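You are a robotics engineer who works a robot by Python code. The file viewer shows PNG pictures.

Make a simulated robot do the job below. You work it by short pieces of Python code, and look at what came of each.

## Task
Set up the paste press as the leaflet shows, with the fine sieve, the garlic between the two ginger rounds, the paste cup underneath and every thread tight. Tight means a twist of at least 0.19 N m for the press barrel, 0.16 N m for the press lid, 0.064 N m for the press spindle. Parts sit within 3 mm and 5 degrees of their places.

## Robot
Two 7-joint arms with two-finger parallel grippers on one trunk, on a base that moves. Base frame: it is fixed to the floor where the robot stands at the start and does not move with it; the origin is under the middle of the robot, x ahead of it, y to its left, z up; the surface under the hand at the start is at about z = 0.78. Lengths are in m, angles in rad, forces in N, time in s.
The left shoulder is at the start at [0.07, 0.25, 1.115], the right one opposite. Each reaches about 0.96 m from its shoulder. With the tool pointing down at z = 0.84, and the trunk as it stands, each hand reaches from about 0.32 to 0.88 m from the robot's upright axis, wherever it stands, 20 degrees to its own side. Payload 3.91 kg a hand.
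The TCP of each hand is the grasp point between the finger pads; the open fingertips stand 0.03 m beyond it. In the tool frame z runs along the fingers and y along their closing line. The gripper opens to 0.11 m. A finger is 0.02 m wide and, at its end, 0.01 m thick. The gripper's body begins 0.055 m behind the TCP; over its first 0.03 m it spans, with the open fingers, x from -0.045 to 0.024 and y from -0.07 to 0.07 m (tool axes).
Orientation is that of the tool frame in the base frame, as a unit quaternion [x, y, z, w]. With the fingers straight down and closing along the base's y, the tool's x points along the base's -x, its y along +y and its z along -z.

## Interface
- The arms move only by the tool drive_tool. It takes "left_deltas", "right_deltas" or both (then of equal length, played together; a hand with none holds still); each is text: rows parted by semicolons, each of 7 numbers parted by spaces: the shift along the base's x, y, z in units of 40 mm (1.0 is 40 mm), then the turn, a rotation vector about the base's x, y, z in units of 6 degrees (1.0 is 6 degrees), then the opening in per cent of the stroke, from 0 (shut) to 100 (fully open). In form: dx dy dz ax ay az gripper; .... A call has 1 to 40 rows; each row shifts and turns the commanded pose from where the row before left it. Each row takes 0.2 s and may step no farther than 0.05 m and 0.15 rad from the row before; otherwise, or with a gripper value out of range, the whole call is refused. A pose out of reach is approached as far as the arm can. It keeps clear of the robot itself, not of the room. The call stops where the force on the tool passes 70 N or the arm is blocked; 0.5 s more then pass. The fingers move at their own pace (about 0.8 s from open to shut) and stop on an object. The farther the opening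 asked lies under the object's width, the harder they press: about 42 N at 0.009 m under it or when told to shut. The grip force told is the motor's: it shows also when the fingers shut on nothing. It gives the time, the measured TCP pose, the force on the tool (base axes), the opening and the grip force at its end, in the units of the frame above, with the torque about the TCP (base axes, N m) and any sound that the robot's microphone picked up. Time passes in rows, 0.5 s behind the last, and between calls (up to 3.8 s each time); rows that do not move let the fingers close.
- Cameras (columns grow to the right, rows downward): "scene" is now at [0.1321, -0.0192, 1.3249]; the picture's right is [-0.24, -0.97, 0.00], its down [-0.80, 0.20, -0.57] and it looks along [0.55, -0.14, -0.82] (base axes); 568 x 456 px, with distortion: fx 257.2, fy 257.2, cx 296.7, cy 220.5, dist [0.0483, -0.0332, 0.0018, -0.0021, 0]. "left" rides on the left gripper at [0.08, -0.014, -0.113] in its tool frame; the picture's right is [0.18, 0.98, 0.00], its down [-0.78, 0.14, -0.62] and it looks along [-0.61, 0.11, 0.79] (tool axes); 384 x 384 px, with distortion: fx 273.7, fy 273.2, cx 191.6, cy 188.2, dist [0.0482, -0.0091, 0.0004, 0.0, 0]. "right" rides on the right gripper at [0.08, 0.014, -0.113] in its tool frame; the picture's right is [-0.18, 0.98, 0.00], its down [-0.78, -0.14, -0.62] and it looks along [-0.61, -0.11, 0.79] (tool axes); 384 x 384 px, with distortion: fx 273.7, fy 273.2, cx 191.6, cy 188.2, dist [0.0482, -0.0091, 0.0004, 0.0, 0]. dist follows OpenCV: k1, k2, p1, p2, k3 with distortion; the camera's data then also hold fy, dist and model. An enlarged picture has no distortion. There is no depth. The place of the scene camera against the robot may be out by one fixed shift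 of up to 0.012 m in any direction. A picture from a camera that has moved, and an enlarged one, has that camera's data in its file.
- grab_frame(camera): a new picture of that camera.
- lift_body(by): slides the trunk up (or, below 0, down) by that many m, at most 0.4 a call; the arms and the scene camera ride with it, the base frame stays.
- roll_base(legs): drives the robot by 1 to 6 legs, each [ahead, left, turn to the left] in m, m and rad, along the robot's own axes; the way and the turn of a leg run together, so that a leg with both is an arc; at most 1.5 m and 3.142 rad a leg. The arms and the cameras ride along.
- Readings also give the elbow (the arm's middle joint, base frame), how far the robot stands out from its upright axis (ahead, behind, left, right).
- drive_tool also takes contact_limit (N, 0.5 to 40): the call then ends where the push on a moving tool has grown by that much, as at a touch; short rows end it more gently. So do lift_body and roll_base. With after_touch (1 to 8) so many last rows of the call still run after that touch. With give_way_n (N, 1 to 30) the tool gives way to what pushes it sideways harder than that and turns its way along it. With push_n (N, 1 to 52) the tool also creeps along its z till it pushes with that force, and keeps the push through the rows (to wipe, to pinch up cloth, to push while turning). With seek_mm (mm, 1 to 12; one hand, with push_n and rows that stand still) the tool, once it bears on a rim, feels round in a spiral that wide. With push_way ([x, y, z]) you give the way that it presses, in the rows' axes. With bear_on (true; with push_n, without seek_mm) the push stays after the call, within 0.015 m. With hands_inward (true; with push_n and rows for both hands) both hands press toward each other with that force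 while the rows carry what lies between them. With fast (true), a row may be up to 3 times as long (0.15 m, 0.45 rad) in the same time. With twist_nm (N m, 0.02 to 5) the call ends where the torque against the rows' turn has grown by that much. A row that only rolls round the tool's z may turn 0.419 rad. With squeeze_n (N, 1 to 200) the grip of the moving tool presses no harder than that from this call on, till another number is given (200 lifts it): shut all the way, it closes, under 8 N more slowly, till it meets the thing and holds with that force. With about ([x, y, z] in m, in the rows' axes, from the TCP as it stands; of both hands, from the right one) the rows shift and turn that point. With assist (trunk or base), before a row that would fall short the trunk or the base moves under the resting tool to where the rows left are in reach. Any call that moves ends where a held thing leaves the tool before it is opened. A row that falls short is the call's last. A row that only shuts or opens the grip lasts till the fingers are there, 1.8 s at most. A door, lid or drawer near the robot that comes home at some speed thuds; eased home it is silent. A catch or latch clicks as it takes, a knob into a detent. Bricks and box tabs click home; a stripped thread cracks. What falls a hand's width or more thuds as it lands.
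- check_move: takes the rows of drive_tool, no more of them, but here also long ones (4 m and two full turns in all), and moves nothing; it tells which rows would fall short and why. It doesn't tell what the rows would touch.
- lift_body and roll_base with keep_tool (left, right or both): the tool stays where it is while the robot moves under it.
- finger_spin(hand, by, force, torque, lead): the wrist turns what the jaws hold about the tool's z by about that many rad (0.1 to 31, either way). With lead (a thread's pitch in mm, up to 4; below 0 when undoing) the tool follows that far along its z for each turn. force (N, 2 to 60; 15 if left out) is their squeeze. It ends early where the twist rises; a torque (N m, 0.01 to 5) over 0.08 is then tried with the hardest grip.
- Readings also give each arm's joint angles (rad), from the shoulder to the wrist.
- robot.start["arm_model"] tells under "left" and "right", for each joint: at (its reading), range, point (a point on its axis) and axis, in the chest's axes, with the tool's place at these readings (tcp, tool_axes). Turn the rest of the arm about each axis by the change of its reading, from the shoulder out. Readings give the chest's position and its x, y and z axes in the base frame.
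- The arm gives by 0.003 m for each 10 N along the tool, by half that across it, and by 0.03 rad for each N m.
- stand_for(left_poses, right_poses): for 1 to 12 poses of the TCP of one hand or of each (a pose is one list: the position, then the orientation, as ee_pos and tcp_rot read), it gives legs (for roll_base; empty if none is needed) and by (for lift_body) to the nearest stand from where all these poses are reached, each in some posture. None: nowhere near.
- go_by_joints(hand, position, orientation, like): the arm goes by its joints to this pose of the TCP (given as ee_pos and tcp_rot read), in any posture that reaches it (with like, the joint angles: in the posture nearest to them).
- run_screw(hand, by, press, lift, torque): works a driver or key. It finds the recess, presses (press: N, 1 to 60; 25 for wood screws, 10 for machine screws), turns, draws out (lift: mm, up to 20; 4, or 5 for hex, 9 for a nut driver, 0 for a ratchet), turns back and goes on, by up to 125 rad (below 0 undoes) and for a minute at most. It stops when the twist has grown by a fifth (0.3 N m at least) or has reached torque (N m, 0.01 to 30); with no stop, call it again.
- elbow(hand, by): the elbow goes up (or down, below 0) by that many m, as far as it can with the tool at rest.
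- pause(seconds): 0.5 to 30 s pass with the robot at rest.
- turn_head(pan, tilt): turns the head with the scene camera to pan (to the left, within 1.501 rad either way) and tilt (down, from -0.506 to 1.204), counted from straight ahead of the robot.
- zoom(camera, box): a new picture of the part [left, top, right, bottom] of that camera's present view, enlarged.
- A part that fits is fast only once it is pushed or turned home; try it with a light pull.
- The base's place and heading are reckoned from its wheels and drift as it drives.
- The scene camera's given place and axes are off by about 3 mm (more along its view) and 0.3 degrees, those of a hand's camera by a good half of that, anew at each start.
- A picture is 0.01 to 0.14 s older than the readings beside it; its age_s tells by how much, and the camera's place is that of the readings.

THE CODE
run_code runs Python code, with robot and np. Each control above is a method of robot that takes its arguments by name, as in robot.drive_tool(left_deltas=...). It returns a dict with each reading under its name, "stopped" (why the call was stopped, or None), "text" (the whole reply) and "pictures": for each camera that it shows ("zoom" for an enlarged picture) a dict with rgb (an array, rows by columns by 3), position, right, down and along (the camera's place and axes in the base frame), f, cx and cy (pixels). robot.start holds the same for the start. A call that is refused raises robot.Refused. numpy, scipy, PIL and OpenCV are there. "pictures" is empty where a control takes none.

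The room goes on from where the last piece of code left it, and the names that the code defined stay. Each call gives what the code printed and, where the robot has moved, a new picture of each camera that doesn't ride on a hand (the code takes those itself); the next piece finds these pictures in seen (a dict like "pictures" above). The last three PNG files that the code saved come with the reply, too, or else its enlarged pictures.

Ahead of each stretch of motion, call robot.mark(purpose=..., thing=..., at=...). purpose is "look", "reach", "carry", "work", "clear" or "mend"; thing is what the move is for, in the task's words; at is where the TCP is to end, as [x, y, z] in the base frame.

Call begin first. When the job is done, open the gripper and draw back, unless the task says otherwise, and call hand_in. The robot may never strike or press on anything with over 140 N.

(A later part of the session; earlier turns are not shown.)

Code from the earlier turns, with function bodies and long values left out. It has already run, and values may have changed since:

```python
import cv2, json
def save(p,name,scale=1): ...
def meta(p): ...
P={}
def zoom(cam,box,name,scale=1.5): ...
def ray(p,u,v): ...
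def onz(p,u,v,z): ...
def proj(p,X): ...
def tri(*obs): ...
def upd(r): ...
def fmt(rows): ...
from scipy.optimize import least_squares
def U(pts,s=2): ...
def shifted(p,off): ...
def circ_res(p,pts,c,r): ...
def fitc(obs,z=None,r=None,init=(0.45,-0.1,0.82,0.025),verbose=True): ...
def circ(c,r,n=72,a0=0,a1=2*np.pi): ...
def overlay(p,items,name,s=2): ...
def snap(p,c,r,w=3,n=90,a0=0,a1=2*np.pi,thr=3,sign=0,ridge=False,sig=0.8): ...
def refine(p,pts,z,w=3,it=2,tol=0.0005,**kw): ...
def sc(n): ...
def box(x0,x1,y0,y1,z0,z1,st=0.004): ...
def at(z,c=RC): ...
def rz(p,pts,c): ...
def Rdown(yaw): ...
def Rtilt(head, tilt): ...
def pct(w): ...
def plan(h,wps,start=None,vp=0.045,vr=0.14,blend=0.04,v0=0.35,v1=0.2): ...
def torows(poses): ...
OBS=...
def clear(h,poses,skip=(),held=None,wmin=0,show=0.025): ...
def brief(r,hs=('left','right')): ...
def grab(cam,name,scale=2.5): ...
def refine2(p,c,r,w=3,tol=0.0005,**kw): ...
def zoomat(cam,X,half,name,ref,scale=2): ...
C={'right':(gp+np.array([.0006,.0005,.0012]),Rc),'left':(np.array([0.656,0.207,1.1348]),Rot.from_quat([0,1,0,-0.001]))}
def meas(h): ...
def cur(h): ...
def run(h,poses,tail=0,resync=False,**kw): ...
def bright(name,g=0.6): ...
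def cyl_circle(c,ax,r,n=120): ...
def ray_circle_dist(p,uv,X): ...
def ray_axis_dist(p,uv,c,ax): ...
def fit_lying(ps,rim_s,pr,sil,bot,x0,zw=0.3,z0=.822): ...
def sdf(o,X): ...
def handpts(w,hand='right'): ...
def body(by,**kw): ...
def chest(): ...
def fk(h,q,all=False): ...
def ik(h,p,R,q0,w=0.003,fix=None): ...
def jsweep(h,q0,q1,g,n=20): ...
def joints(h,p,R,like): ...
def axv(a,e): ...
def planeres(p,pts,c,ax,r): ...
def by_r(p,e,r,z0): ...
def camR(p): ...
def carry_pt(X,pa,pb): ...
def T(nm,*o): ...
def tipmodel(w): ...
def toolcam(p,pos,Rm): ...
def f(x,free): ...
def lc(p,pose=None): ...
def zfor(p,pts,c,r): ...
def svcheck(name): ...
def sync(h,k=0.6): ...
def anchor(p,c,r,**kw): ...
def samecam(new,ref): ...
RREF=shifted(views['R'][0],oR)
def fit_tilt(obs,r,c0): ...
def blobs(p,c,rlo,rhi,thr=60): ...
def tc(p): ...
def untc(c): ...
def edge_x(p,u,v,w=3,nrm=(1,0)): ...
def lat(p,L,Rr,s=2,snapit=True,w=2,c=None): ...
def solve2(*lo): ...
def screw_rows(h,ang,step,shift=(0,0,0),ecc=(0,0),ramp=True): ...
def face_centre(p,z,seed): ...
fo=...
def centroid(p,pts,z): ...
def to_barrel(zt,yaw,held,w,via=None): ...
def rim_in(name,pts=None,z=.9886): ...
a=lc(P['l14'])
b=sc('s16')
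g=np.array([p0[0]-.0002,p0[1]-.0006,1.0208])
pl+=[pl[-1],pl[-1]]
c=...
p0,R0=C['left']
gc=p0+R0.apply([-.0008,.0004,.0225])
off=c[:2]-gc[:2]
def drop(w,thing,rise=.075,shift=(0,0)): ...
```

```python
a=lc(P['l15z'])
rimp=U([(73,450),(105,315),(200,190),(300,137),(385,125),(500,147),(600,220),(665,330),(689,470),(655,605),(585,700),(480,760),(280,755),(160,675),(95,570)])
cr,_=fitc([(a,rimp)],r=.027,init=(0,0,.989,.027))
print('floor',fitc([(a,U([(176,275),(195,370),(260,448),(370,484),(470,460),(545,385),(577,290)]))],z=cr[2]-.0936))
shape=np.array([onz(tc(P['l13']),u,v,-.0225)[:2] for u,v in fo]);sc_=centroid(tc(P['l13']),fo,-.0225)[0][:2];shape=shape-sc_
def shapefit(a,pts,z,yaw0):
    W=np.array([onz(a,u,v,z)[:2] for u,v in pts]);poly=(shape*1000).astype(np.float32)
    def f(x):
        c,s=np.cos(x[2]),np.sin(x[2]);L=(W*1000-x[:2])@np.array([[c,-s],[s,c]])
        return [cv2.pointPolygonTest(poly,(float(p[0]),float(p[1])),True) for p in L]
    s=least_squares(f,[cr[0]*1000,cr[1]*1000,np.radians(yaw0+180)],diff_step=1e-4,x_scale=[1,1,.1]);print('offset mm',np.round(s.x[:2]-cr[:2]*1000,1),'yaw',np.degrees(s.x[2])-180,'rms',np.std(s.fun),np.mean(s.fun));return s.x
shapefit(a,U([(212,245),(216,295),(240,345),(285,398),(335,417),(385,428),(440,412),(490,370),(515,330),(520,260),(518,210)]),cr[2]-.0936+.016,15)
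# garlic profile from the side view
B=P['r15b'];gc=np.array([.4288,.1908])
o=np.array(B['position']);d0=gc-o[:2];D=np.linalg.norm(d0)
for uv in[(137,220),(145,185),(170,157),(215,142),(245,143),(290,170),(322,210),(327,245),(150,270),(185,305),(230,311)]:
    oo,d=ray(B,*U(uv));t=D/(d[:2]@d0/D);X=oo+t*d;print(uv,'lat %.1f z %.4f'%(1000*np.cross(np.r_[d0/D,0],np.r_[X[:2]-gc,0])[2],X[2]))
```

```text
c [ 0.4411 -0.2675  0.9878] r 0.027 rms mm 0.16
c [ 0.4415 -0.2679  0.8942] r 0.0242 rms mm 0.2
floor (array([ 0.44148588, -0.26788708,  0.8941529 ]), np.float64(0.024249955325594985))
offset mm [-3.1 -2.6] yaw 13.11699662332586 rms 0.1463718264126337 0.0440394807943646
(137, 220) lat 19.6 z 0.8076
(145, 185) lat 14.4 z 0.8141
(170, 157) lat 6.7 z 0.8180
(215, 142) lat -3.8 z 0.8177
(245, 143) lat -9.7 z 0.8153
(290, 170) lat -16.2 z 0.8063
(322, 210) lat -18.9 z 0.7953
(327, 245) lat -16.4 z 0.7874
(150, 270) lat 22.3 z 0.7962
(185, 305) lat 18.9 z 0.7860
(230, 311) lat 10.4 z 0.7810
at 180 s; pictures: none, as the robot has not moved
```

```python
b=samecam(P['r22'],RREF)
print('ginger top z',zfor(b,U([(195,47),(230,53),(290,49),(350,37),(420,15)]),at(1.0),.0175),'bottom',zfor(b,U([(235,211),(300,208),(360,198),(420,183)]),at(.985),.0175),'rim',zfor(b,U([(170,215),(230,222),(320,217),(420,198),(520,165)]),at(.989),.027))
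dirn=np.array([3.3,2.4,0]);dirn/=np.linalg.norm(dirn)
st=np.array([.4412,-.2668,0])-.002*dirn
p0,R0=C['left']
pl=plan('left',[(st+[0,0,1.06],Rdown(30),0.,.02),(st+[0,0,1.028],Rdown(30),0.)],vp=.02)
robot.mark(purpose='mend',thing='ginger round',at=[float(st[0]),float(st[1]),.942])
run('left',pl,tail=2);sync('left')
zoom('left',[115,75,265,225],'l16',2)
```

```text
ginger top z (np.float64(1.0014), np.float64(1.33)) bottom (np.float64(0.9863), np.float64(1.74)) rim (np.float64(0.9874), np.float64(0.37))
t 181.9 stopped: None
left [ 0.441  -0.2676  1.0281] [-0.256  0.967  0.003  0.003] F [-0.2, -0.1, -0.7] T [0.01, -0.01, -0.04] w 0.0262 ff 0.1 q [1.452, -0.325, -1.494, 1.318, 1.426, -1.66, 2.15]
  | left joints allow a turn about the tool's z of: [5.061, -0.873]
  err mm [1.4 0.4 0.1] deg [ 0.42 -0.24 -0.34]
at 182 s; pictures: scene, l16.png
```

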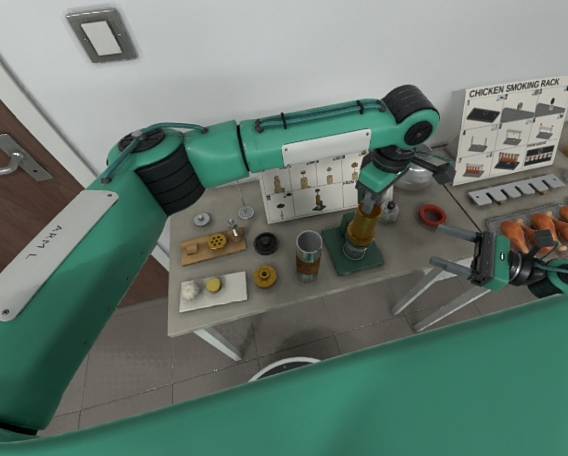

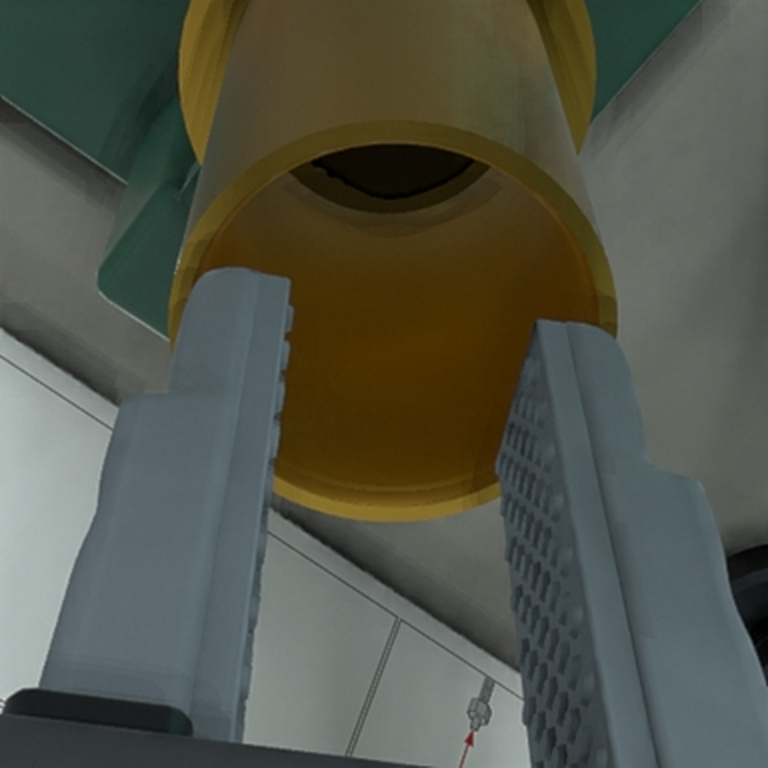

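```python
c=rim_in('l16',[(168,325),(185,250),(240,180),(310,135),(390,120),(480,136),(555,185),(603,255),(618,320),(275,493),(330,515),(395,522),(460,513),(498,498)])
p0,R0=C['left'];st=np.array([c[0],c[1],0])-.002*dirn;print(st-p0)
pl=[(p0,R0,0.),(p0,R0,0.)]+plan('left',[(st+[0,0,1.018],None,0.,.003),(st+[0,0,.95],None,0.)],vp=.012)[1:]+[(st+[0,0,z],R0,0.) for z in np.arange(.948,.9365,-.0015)]
run('left',pl,contact_limit=3,squeeze_n=40)
zoom('scene',[335,185,405,245],'s17',2)
```

```text
c [ 0.4414 -0.2677  0.9889] r 0.027 rms mm 0.13
c [ 0.4415 -0.2676  0.9886] r 0.0271 rms mm 0.13
[-6.64199704e-04 -1.11001692e-03 -1.02806000e+00]
t 188.5 stopped: stopped in row 17 (left hand): the force on the tool changed by as much as was asked; the commanded pose now lies on the row's line, as far along as the tool got
left [ 0.4398 -0.2681  0.9403] [-0.256  0.967  0.002  0.002] F [0.3, 0.0, 0.5] T [0.01, 0.02, -0.02] w 0.0001 ff 5.7 q [1.335, -0.325, -1.604, 1.281, 1.339, -1.552, 2.129]
  | left joints allow a turn about the tool's z of: [5.061, -0.873]
  | stopped in row 17 (left hand): the force on the tool changed by as much as was asked; the commanded pose now lies on the row's line, as far along as the tool got
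  err mm [0.  0.8 2.8] deg [ 0.28 -0.16 -0.34]
at 189 s; pictures: scene, s17.png
```

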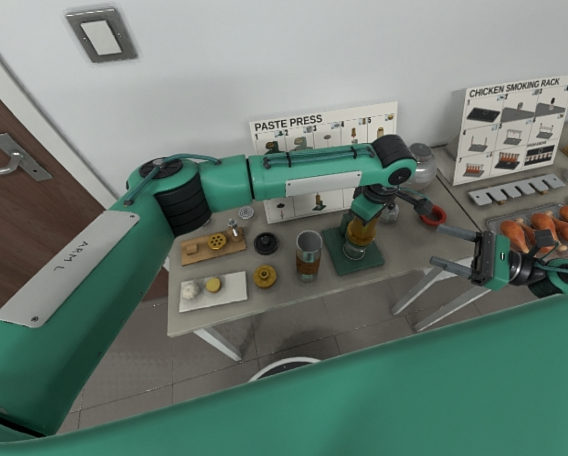

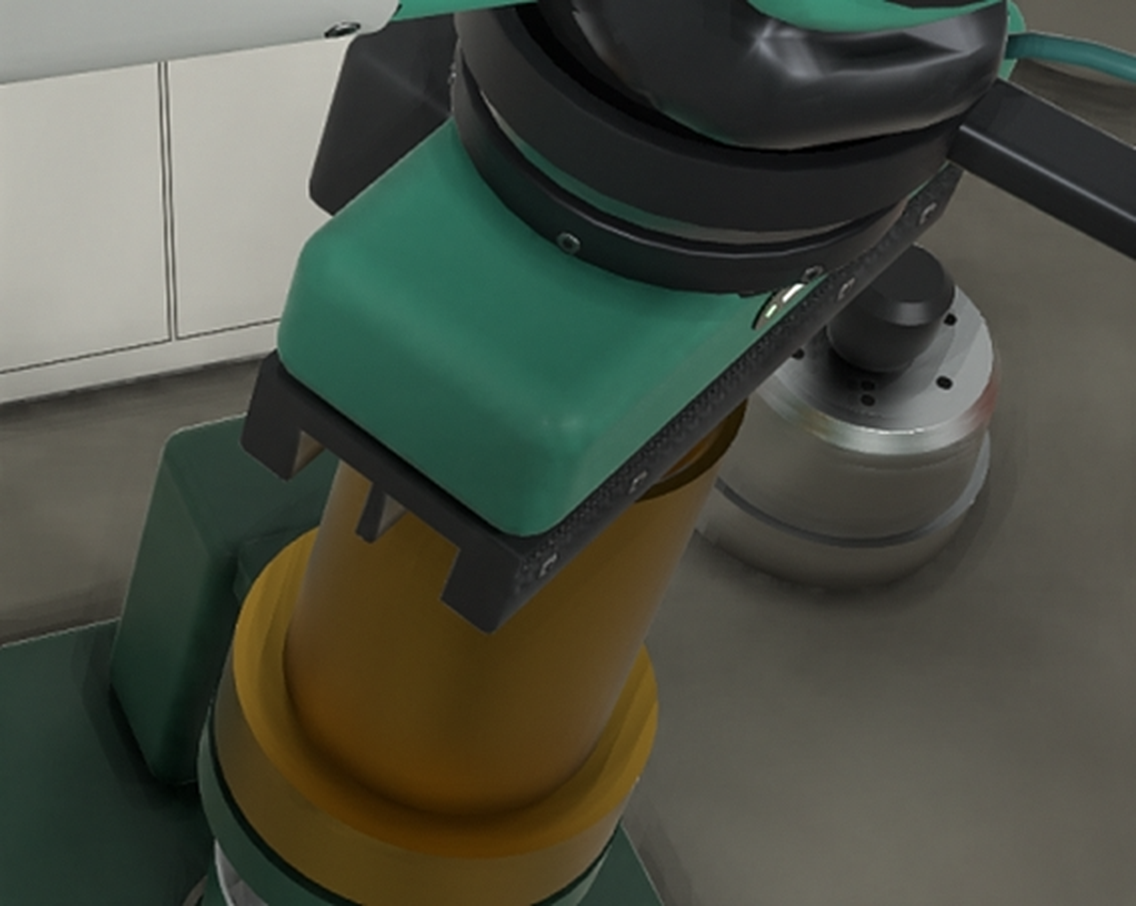

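```python
p0,R0=C['left']
pl=[(p0,R0,0.)]*3+[(p0+dirn*d,R0,0.) for d in(.001,.002,.003,.004,.0046,.0046,.0046)]
run('left',pl,push_n=4,resync=True)
```

```text
t 190.5 stopped: None
left [ 0.4445 -0.2664  0.9427] [-0.256  0.967  0.001  0.002] F [-0.1, 0.0, 5.5] T [-0.08, 0.04, -0.06] w 0.0001 ff 6.3 q [1.335, -0.318, -1.602, 1.281, 1.339, -1.55, 2.122]
  | left joints allow a turn about the tool's z of: [5.061, -0.873]
  err mm [ 1.  -1.   2.4] deg [-0.11 -0.03 -0.  ]
at 191 s; pictures: scene
```

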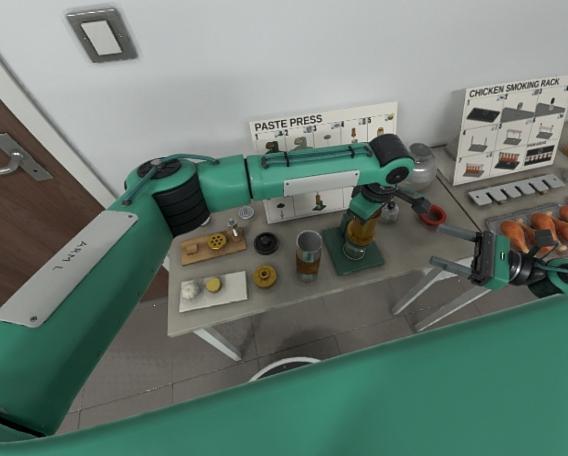

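```python
p0,R0=C['left'];p0=np.array([.4436,-.2657,.9405]);C['left']=(p0,R0)
top=np.array([.470,-.245,1.10])
pl=[(p0,R0,0.),(p0+[0,0,.004],R0,0.)];pl+=plan('left',[(np.array([.442,-.267,.965]),None,0.,.005),(np.array([.442,-.267,1.05]),None,0.,.02),(top,Rdown(35),pct(.06))],start=pl[-1],vp=.03)[1:]
robot.mark(purpose='clear',thing='ginger round',at=list(map(float,top)))
run('left',pl);sync('left')
grab('left','l17');zoomat('left',at(.95),45,'l17z',lc(P['l17']));bright('l17z.png',.7)
```

```text
t 192.8 stopped: None
left [ 0.47   -0.2454  1.0996] [-0.303  0.953  0.003  0.   ] F [0.1, 0.6, -0.7] T [-0.01, 0.01, 0.0] w 0.0595 ff 0.0 q [1.578, -0.272, -1.435, 1.306, 1.543, -1.707, 2.19]
  | left joints allow a turn about the tool's z of: [5.061, -0.873]
  err mm [ 0.  -0.4 -0.4] deg [0.33 0.1  0.28]
at 193 s; pictures: scene, l17.png, l17z.png
```

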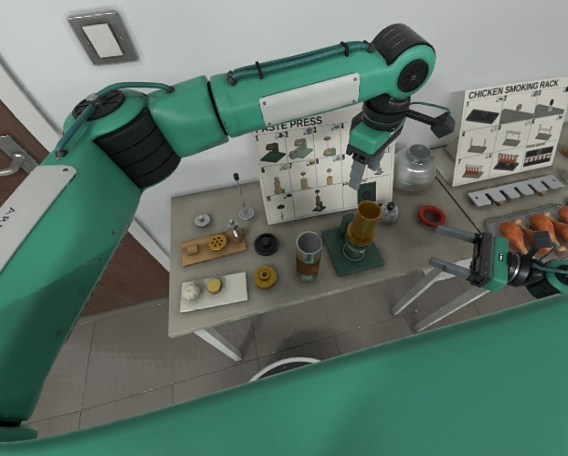

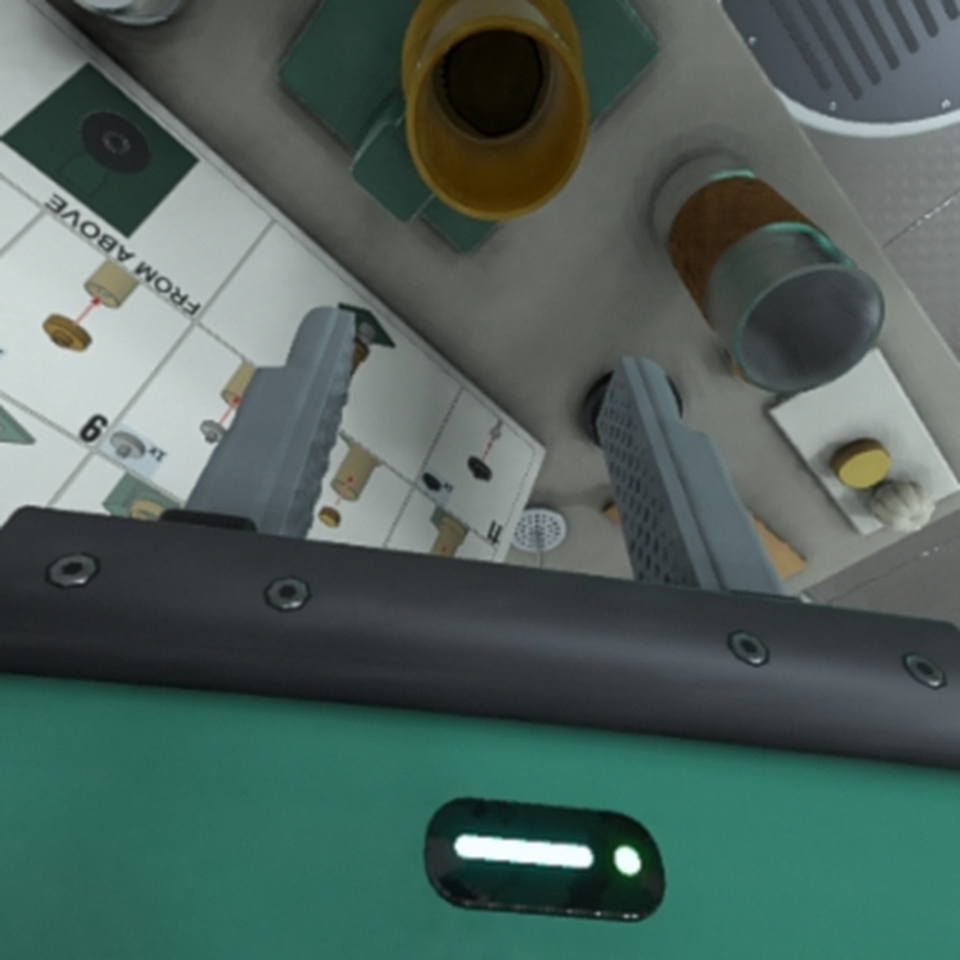

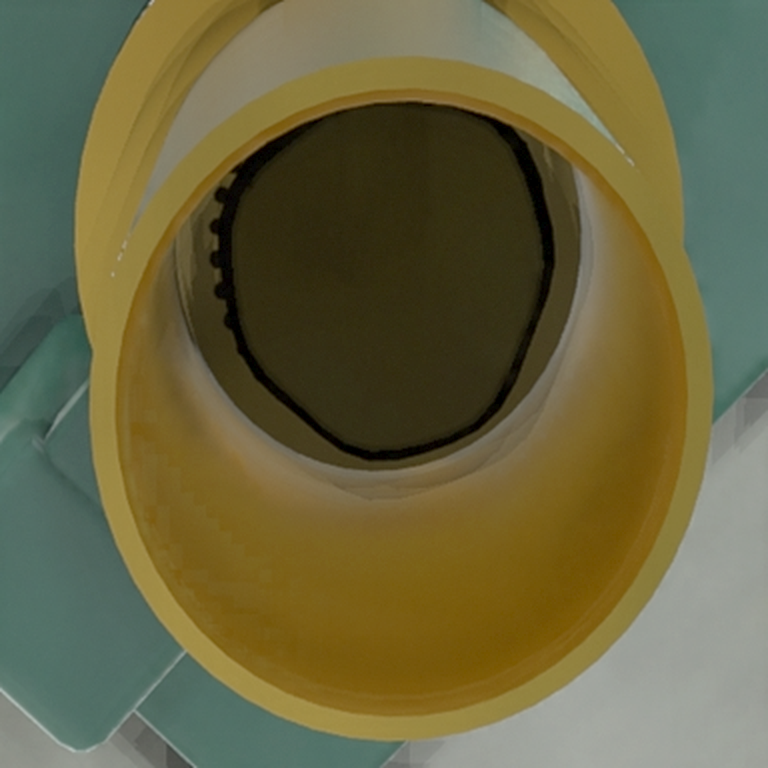

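```python
a=lc(P['l17z'])
cr,_=fitc([(a,U([(90,400),(115,270),(190,150),(290,80),(420,57),(540,87),(630,160),(693,275),(714,420),(680,560),(590,675),(480,730),(390,741),(260,715),(160,630),(103,510)]))],r=.027,init=(0,0,.989,.027))
cf=fitc([(a,U([(176,260),(190,340),(230,408),(300,455),(375,470),(460,450),(540,378),(575,300),(581,230)]))],z=cr[2]-.0936)[0]
x=shapefit(a,U([(232,230),(238,300),(262,365),(320,418),(372,450),(440,440),(492,403),(525,335),(542,260),(535,200),(510,140),(245,190),(290,148)]),cr[2]-.0936+.0157,13)
print('vs floor',x[:2]-1000*cf[:2])
```

```text
c [ 0.441  -0.2674  0.9907] r 0.027 rms mm 0.18
c [ 0.4414 -0.2679  0.8971] r 0.0241 rms mm 0.2
offset mm [-0.6  0.4] yaw 13.829793882459143 rms 0.32342765324838857 0.3070109093636567
vs floor [-0.9248486   0.95153792]
at 193 s; pictures: none, as the robot has not moved
```

```python
gl=np.array([.4288,.189,.817]);p0,R0=C['left']
pl=plan('left',[(np.array([.45,-.06,1.07]),Rdown(42),pct(.06),.1),(gl+[0,-.01,.16],Rdown(48),pct(.06),.08),(gl+[0,0,.052],Rdown(50),pct(.06))])
clear('left',pl,show=.04);print(robot.check_move(left_deltas=fmt(torows(pl)))['text'])
robot.mark(purpose='reach',thing='garlic',at=[.4288,.189,.826])
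run('left',pl);sync('left')
grab('left','l18');a=lc(zoomat('left',gl-[0,0,.015],50,'l18g',lc(P['l18'])))
```

```text
rows 14 clear: {'garlic': (np.float64(22.1), 13, 'tip'), 'gB': (np.float64(38.9), 13, 'tip')}
every row is in reach
t 196.7 stopped: None
left [0.4287 0.1899 0.8693] [-0.424  0.906  0.002 -0.003] F [0.2, 0.2, 0.3] T [0.01, 0.01, 0.02] w 0.0595 ff 0.0 q [1.161, 0.853, -1.63, 2.143, 1.145, -1.415, 2.206]
  | left joints allow a turn about the tool's z of: [5.411, -0.873]
  err mm [-0.1  0.9  0.3] deg [0.06 0.41 0.16]
at 197 s; pictures: scene, l18.png, l18g.png
```

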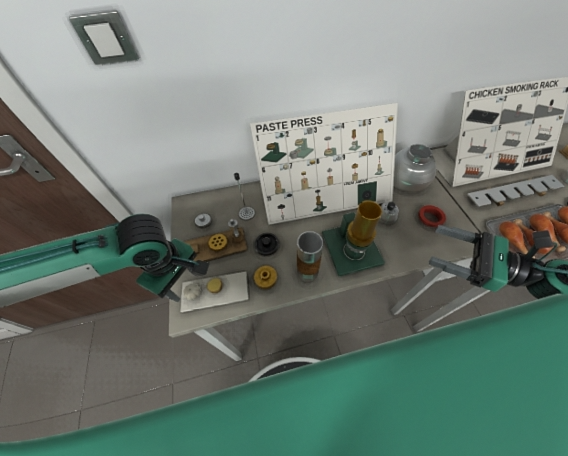

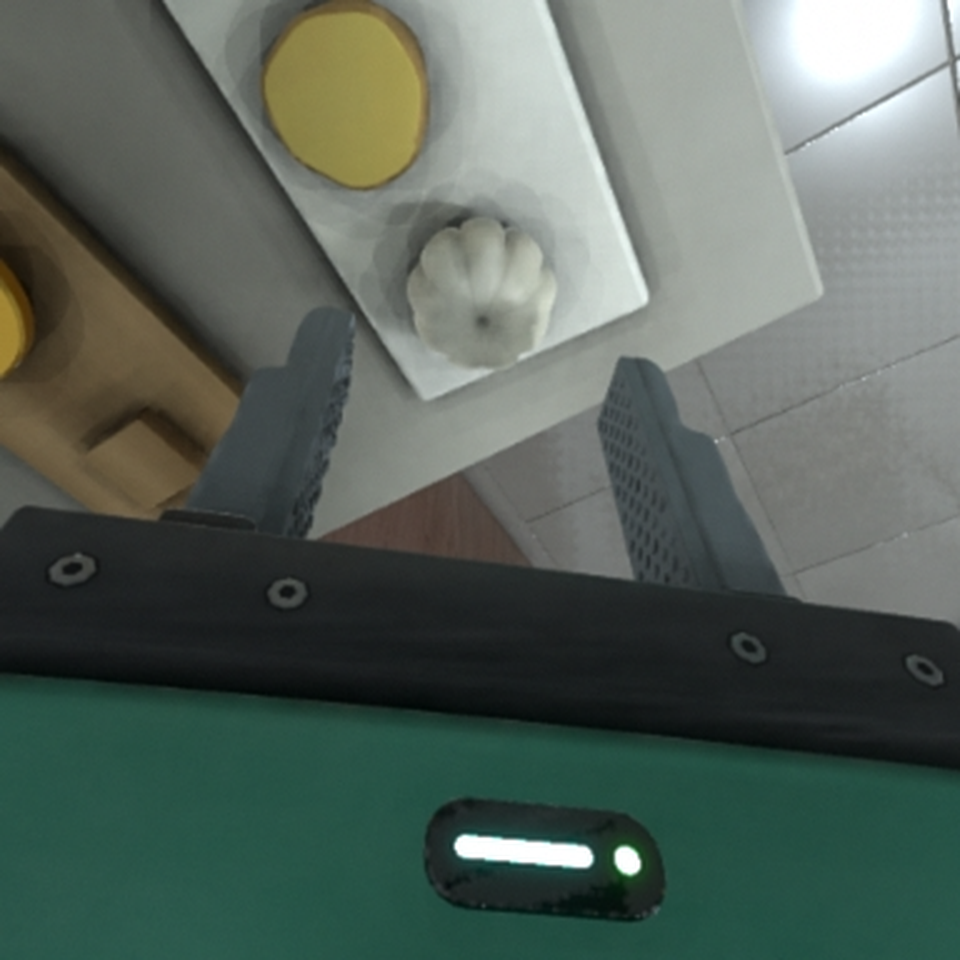

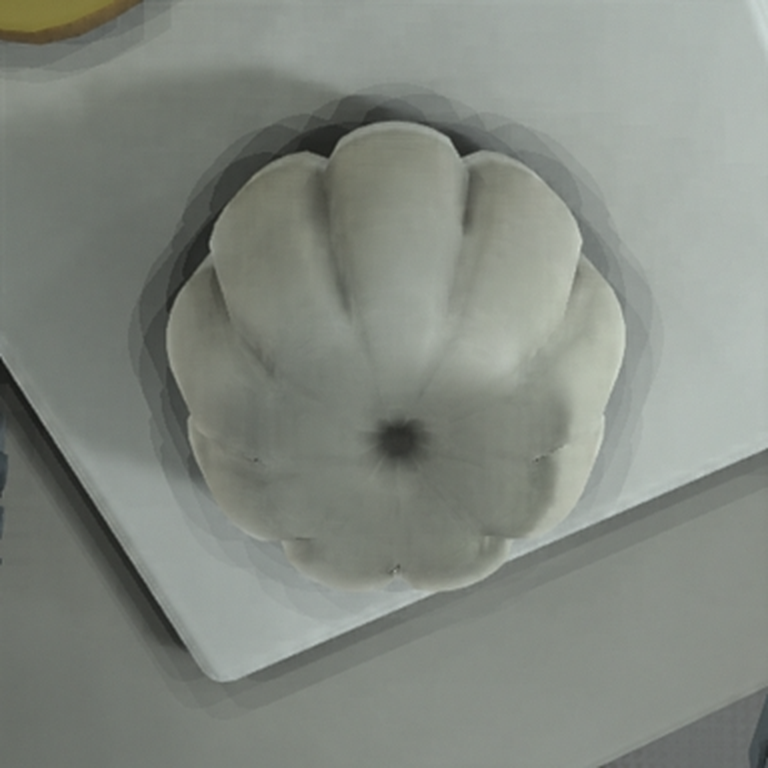

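```python
a=lc(P['l18g'])
print(tri((a,*U((399,438))),(sc('sB'),*U((137,472))),(P['r15b'],*U((202,160)))))
for z in(.814,.816,.818): print(onz(a,*U((399,438)),z))
for z in(.798,.801): fitc([(a,U([(167,340),(232,200),(390,121),(555,190),(626,340),(585,490),(450,590),(345,588),(215,497)]))],z=z)
b=lc(zoom('left',[95,0,185,90],'l18b',2))
```

```text
(array([0.42818317, 0.18943427, 0.81580367]), [np.float64(0.0011443419016445137), np.float64(0.001453794525619106), np.float64(0.0004435894729553778)])
[0.42807701 0.18903792 0.814     ]
[0.4276164 0.1881951 0.816    ]
[0.42715578 0.18735227 0.818     ]
c [0.4287 0.1902 0.798 ] r 0.022 rms mm 0.73
c [0.4281 0.189  0.801 ] r 0.0216 rms mm 0.72
at 197 s; pictures: l18b.png
```

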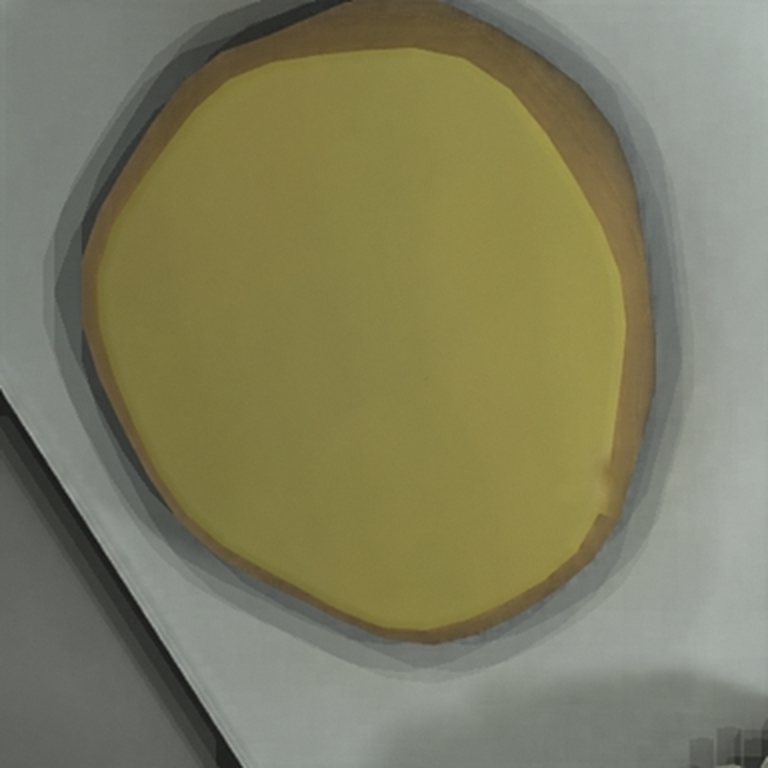

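```python
fb=U([(98,290),(112,225),(160,140),(230,78),(310,55),(415,48),(465,58),(515,95),(570,175),(620,275),(625,330),(610,460),(600,515),(575,558),(490,608),(420,630),(365,621),(280,580),(190,515),(150,445)])
for z in(.798,.80,.802): print(centroid(lc(P['l18b']),fb,z))
gB=centroid(lc(P['l18b']),fb,.80)[0]
g=np.array([.428,.189,.8245])
pl=plan('left',[(g+[0,0,.014],None,pct(.055),.008),(g,None,pct(.052))],vp=.016);clear('left',pl,skip=['garlic'])
pl+=[(g,pl[-1][1],0.)]
run('left',pl,tail=1,squeeze_n=12)
a=zoom('left',[125,85,260,220],'l19',2)
```

```text
(array([0.43237636, 0.13133549, 0.798     ]), np.float64(17.977516742156013))
(array([0.43190908, 0.13119246, 0.8       ]), np.float64(17.782302467524904))
(array([0.43144179, 0.13104944, 0.802     ]), np.float64(17.587082381330514))
rows 5 clear: {'table': (np.float64(14.5), 4, 'tip'), 'gB': (np.float64(7.6), 3, 'tip'), 'tray': (np.float64(9.5), 4, 'tip')}
t 199.8 stopped: None
left [0.4284 0.1886 0.824 ] [-0.424  0.906  0.002 -0.002] F [-0.1, 0.2, 0.1] T [0.0, -0.01, -0.01] w 0.0388 ff 10.5 q [1.107, 0.831, -1.681, 2.08, 1.07, -1.346, 2.199]
  | left joints allow a turn about the tool's z of: [5.411, -0.873]
  err mm [ 0.4 -0.4 -0.5] deg [0.11 0.3  0.16]
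at 200 s; pictures: scene, l19.png
```

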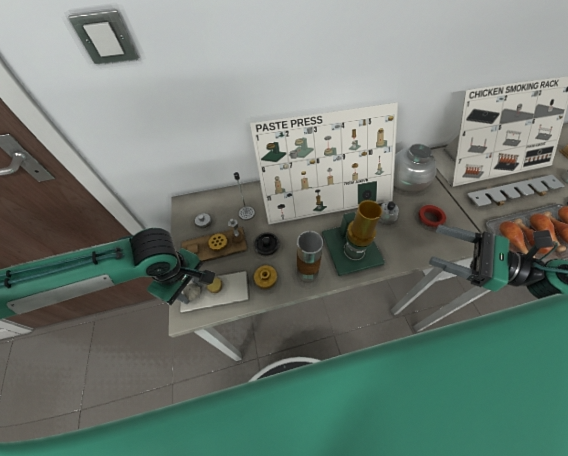

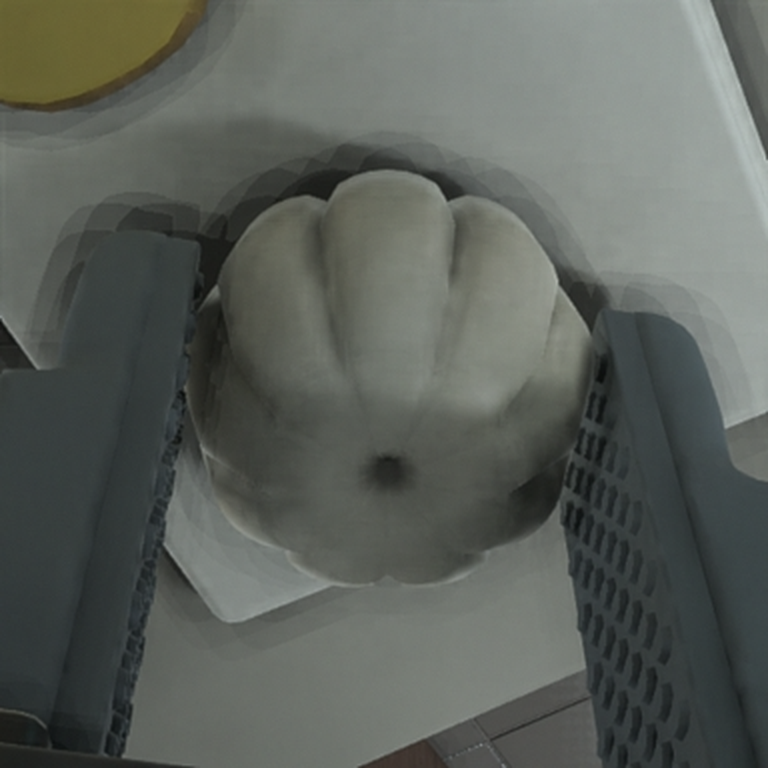

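```python
a=tc(P['l19'])
for z in(-.007,-.008,-.009,-.010): print(untc(onz(a,*U((386,470)),z)))
del OBS['garlic'];sync('left')
heldG=np.concatenate([circ((0,0,z),.021,24) for z in(.015,.041)])
pl=to_barrel(1.042,15,heldG,.039)
robot.mark(purpose='carry',thing='garlic',at=[.4415,-.267,1.02])
run('left',pl);sync('left')
zoom('left',[115,55,265,205],'l20',2);zoom('scene',[340,170,405,230],'s18',2)
```

```text
[ 0.00139205 -0.00033714  0.007     ]
[ 0.00073698 -0.00020911  0.008     ]
[ 8.19156323e-05 -8.10893728e-05  9.00000000e-03]
[-5.73150633e-04  4.69344848e-05  1.00000000e-02]
rows 17 clear: {'table': (np.float64(10.8), 0, 'held'), 'gB': (np.float64(8.5), 0, 'tip'), 'tray': (np.float64(5.8), 0, 'held'), 'barrel': (np.float64(12.0), 16, 'held')}
every row is in reach
t 204.1 stopped: None
left [ 0.4439 -0.2675  1.0427] [-0.134  0.991  0.001 -0.002] F [0.1, -1.0, -0.5] T [0.0, 0.0, 0.01] w 0.0388 ff 10.9 q [1.496, -0.318, -1.506, 1.314, 1.48, -1.635, 1.895]
  | left joints allow a turn about the tool's z of: [4.887, -1.047]
  err mm [ 1.9 -0.5  0.7] deg [0.08 0.24 0.4 ]
at 204 s; pictures: scene, l20.png, s18.png
```

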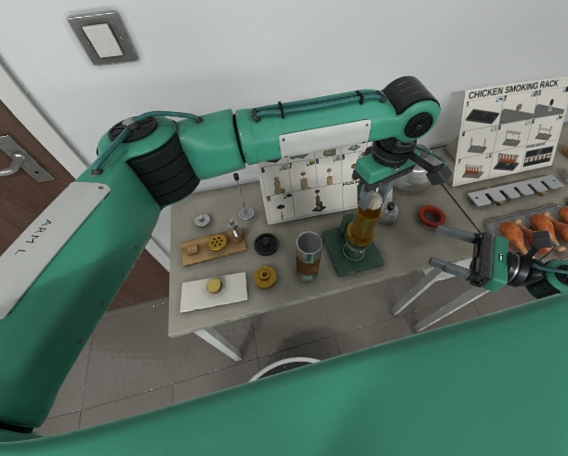

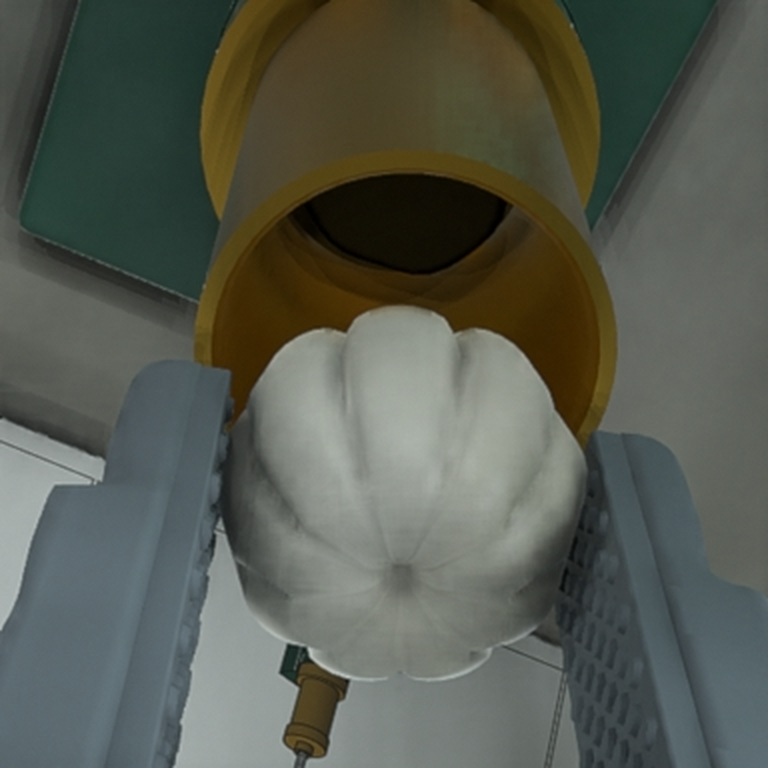

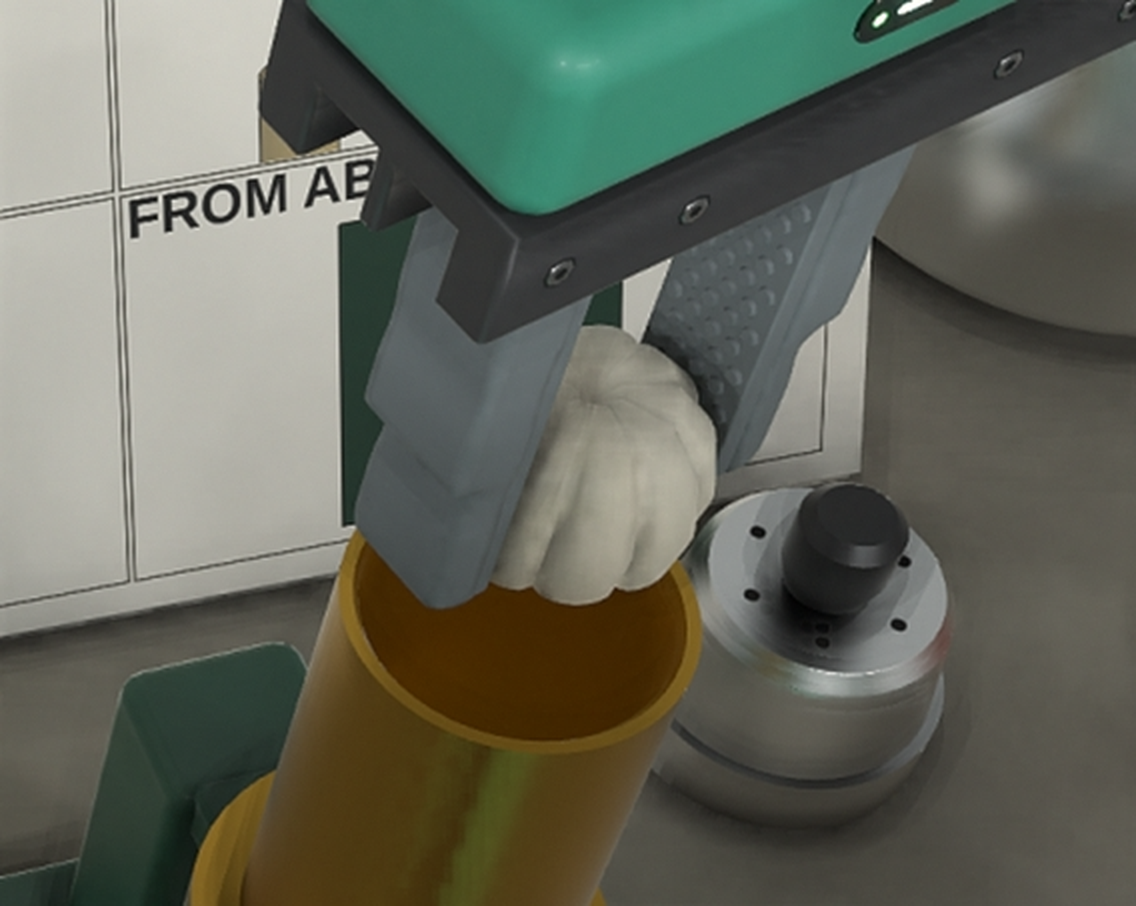

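```python
c=rim_in('l20',[(194,350),(205,280),(255,205),(330,162),(410,150),(490,168),(560,218),(603,280),(618,350),(605,415)])
print(untc(onz(tc(P['l20']),*U((400,578)),-.0085)))
p0,R0=C['left'];gc=p0+R0.apply([.0004,0,.02]);g=np.array([*(p0[:2]+c[:2]-gc[:2]),c[2]+.0318]);print(g-p0)
pl=plan('left',[(g+[0,0,.012],None,None,.004),(g,None,None)],vp=.01);pl+=[pl[-1],pl[-1]]
run('left',pl)
zoom('right',[130,0,230,70],'r23',2);zoom('left',[115,75,265,225],'l21',2)
```

```text
c [ 0.4403 -0.2676  0.9895] r 0.027 rms mm 0.2
c [ 0.4407 -0.2674  0.9886] r 0.0271 rms mm 0.2
[1.47808920e-04 6.02165291e-05 8.50000000e-03]
[-0.00244044 -0.00021086 -0.02114442]
t 205.4 stopped: None
left [ 0.4408 -0.2664  1.0223] [-0.134  0.991  0.001 -0.002] F [-1.0, -0.4, 0.4] T [0.02, -0.01, 0.01] w 0.0388 ff 10.1 q [1.473, -0.316, -1.546, 1.323, 1.468, -1.599, 1.904]
  | left joints allow a turn about the tool's z of: [4.887, -1.047]
  err mm [0.1 1.1 1. ] deg [0.08 0.24 0.4 ]
at 205 s; pictures: scene, r23.png, l21.png
```

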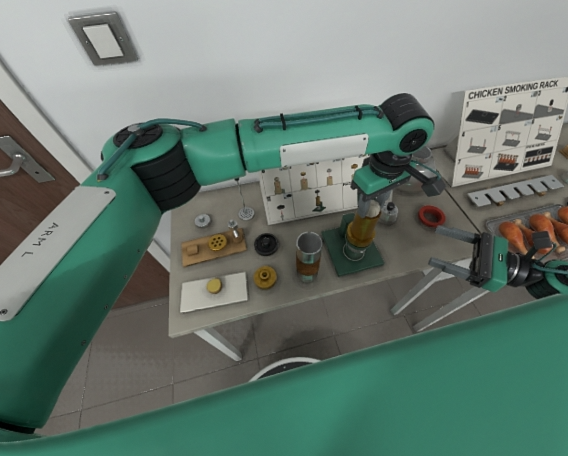

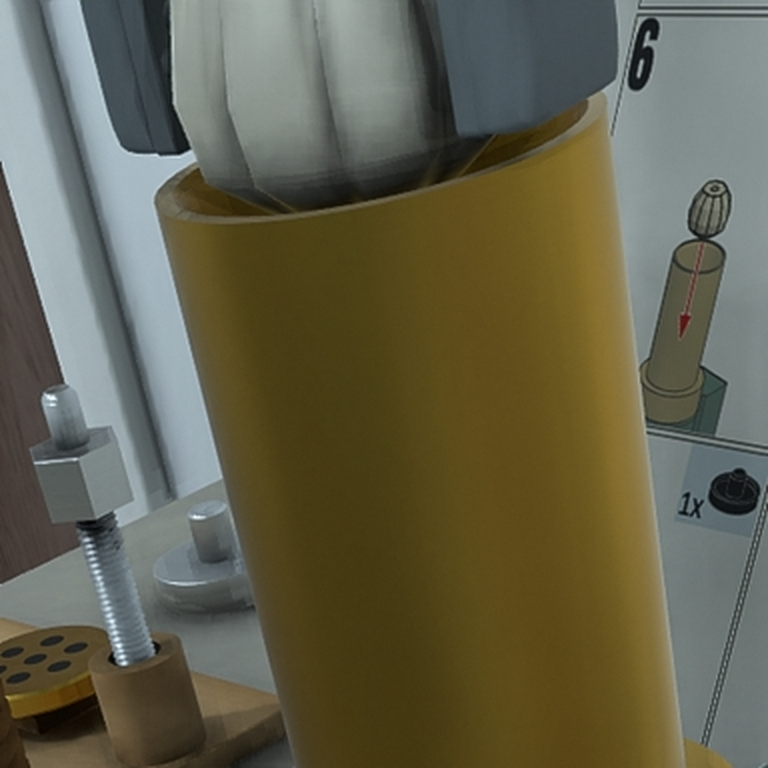

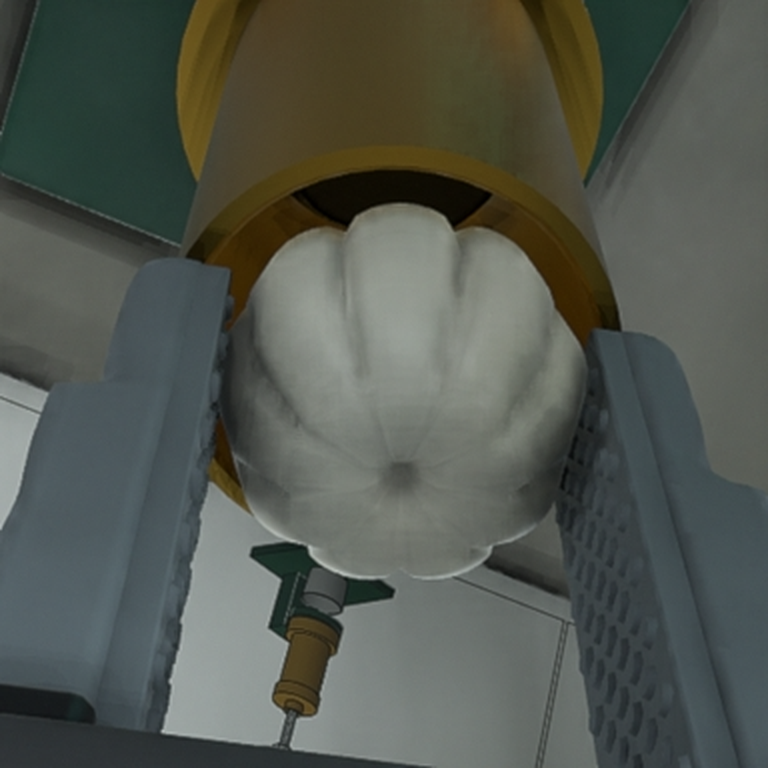

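```python
c=rim_in('l21',[(186,258),(240,197),(320,155),(400,145),(480,160),(560,213),(610,280),(622,328),(210,478),(246,510)])
p0,R0=C['left'];gc=p0+R0.apply([.0004,0,.02]);off=c[:2]-gc[:2];print('off mm',1000*off)
if np.linalg.norm(off)<.0015:
    drop(.058,'garlic',shift=(.027,.014))
    grab('left','l22');zoomat('left',at(.96),45,'l22z',lc(P['l22']));bright('l22z.png',.7)
```

```text
c [ 0.4417 -0.2679  0.9895] r 0.027 rms mm 0.1
c [ 0.4421 -0.2676  0.9886] r 0.0272 rms mm 0.1
off mm [ 1.33781699 -0.23785913]
t 207.3 stopped: None
left [ 0.4656 -0.2531  1.0954] [-0.134  0.991  0.    -0.003] F [-0.7, -0.5, 0.3] T [0.03, 0.03, -0.02] w 0.0582 ff 0.1 q [1.564, -0.288, -1.436, 1.295, 1.531, -1.698, 1.848]
  | left joints allow a turn about the tool's z of: [4.712, -1.222]
  err mm [-2.1  0.4 -0.9] deg [-0.04  0.34  0.4 ]
at 207 s; pictures: scene, l22.png, l22z.png
```

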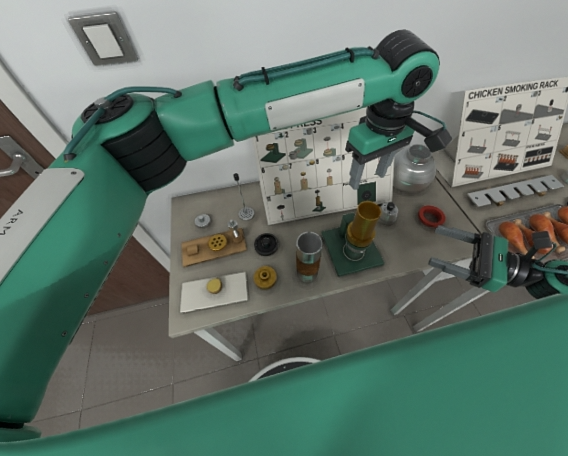

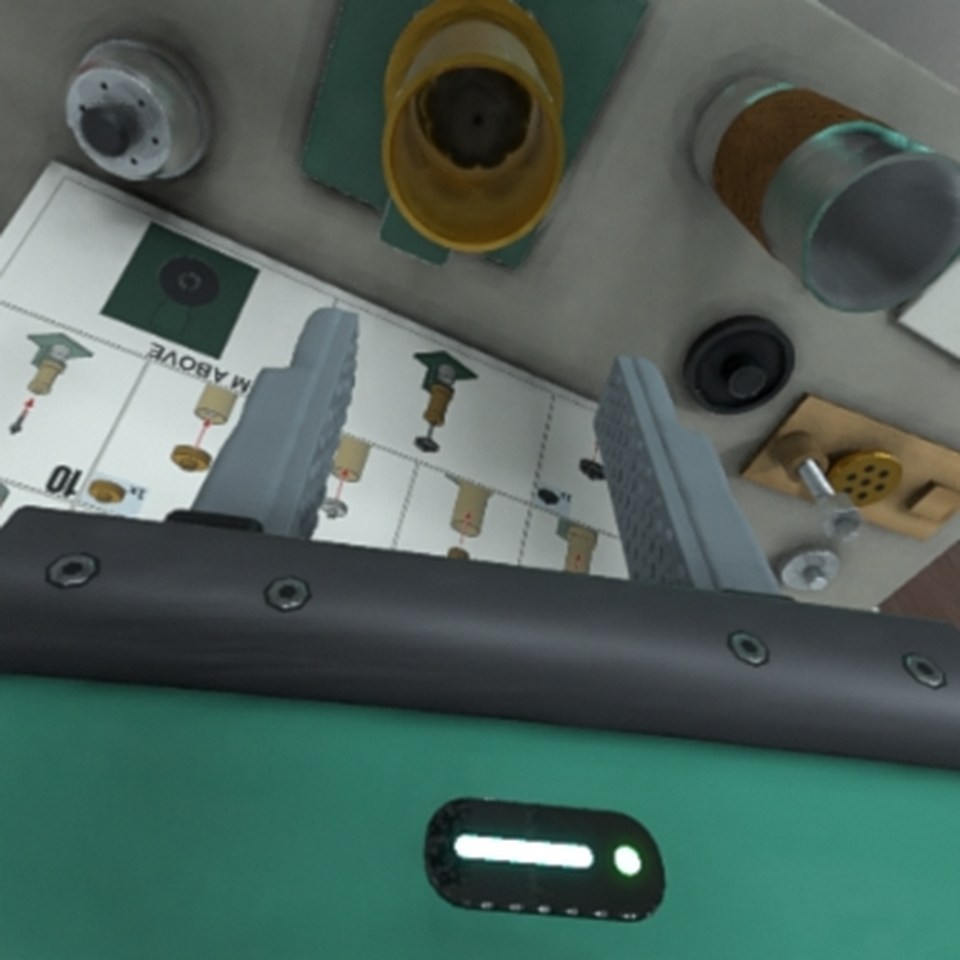

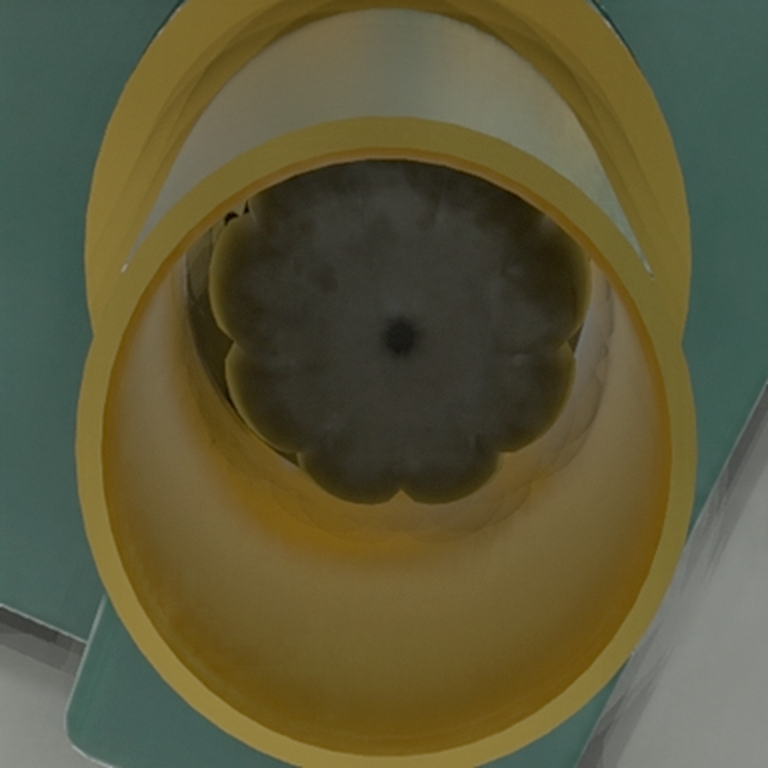

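```python
a=lc(P['l22z'])
cr,_=fitc([(a,U([(76,450),(100,320),(180,200),(280,137),(390,116),(500,140),(600,212),(672,325),(697,470),(665,600),(595,700),(480,762),(280,752),(165,675),(97,565)]))],r=.027,init=(0,0,.989,.027))
zb=cr[2]-.0936+.0155
print('dimple',1000*(onz(a,*U((400,336)),zb+.0315)-cr))
c,r=fitc([(a,U([(209,285),(240,410),(350,500),(450,500),(562,410),(591,285)]))],z=zb+.016);print('belly',1000*(c-cr))
```

```text
c [ 0.4421 -0.267   0.9897] r 0.027 rms mm 0.19
dimple [ -2.20329069   0.2349512  -46.6       ]
c [ 0.44   -0.2667  0.9276] r 0.0206 rms mm 0.03
belly [ -2.18441059   0.31286742 -62.1       ]
at 207 s; pictures: none, as the robot has not moved
```

```python
g=np.array([.4318,.1315,.825]);p0,R0=C['left']
pl=plan('left',[(np.array([.45,-.08,1.07]),Rdown(30),pct(.056),.1),(g+[0,-.005,.15],Rdown(41),pct(.056),.08),(g+[0,0,.025],Rdown(41),pct(.054),.01),(g,Rdown(41),pct(.052))],v1=.12)
clear('left',pl,show=.04);print(robot.check_move(left_deltas=fmt(torows(pl)))['text'])
robot.mark(purpose='reach',thing='ginger round',at=list(map(float,g)))
pl+=[pl[-1],(g,pl[-1][1],0.)]
run('left',pl,tail=1,squeeze_n=11);sync('left')
a=zoom('left',[125,85,260,220],'l23',2)
```

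```text
rows 14 clear: {'table': (np.float64(15.0), 13, 'tip'), 'gB': (np.float64(3.1), 13, 'tip'), 'tray': (np.float64(10.0), 13, 'tip')}
every row is in reach
t 212.5 stopped: None
left [0.4309 0.1325 0.8256] [-0.351  0.936  0.003  0.   ] F [0.1, 1.0, 2.7] T [0.04, -0.01, -0.03] w 0.0353 ff 8.4 q [1.136, 0.679, -1.714, 2.033, 1.075, -1.37, 2.149]
  | left joints allow a turn about the tool's z of: [5.411, -1.396]
  err mm [-0.9  1.   0.6] deg [0.32 0.12 0.11]
at 213 s; pictures: scene, l23.png
```

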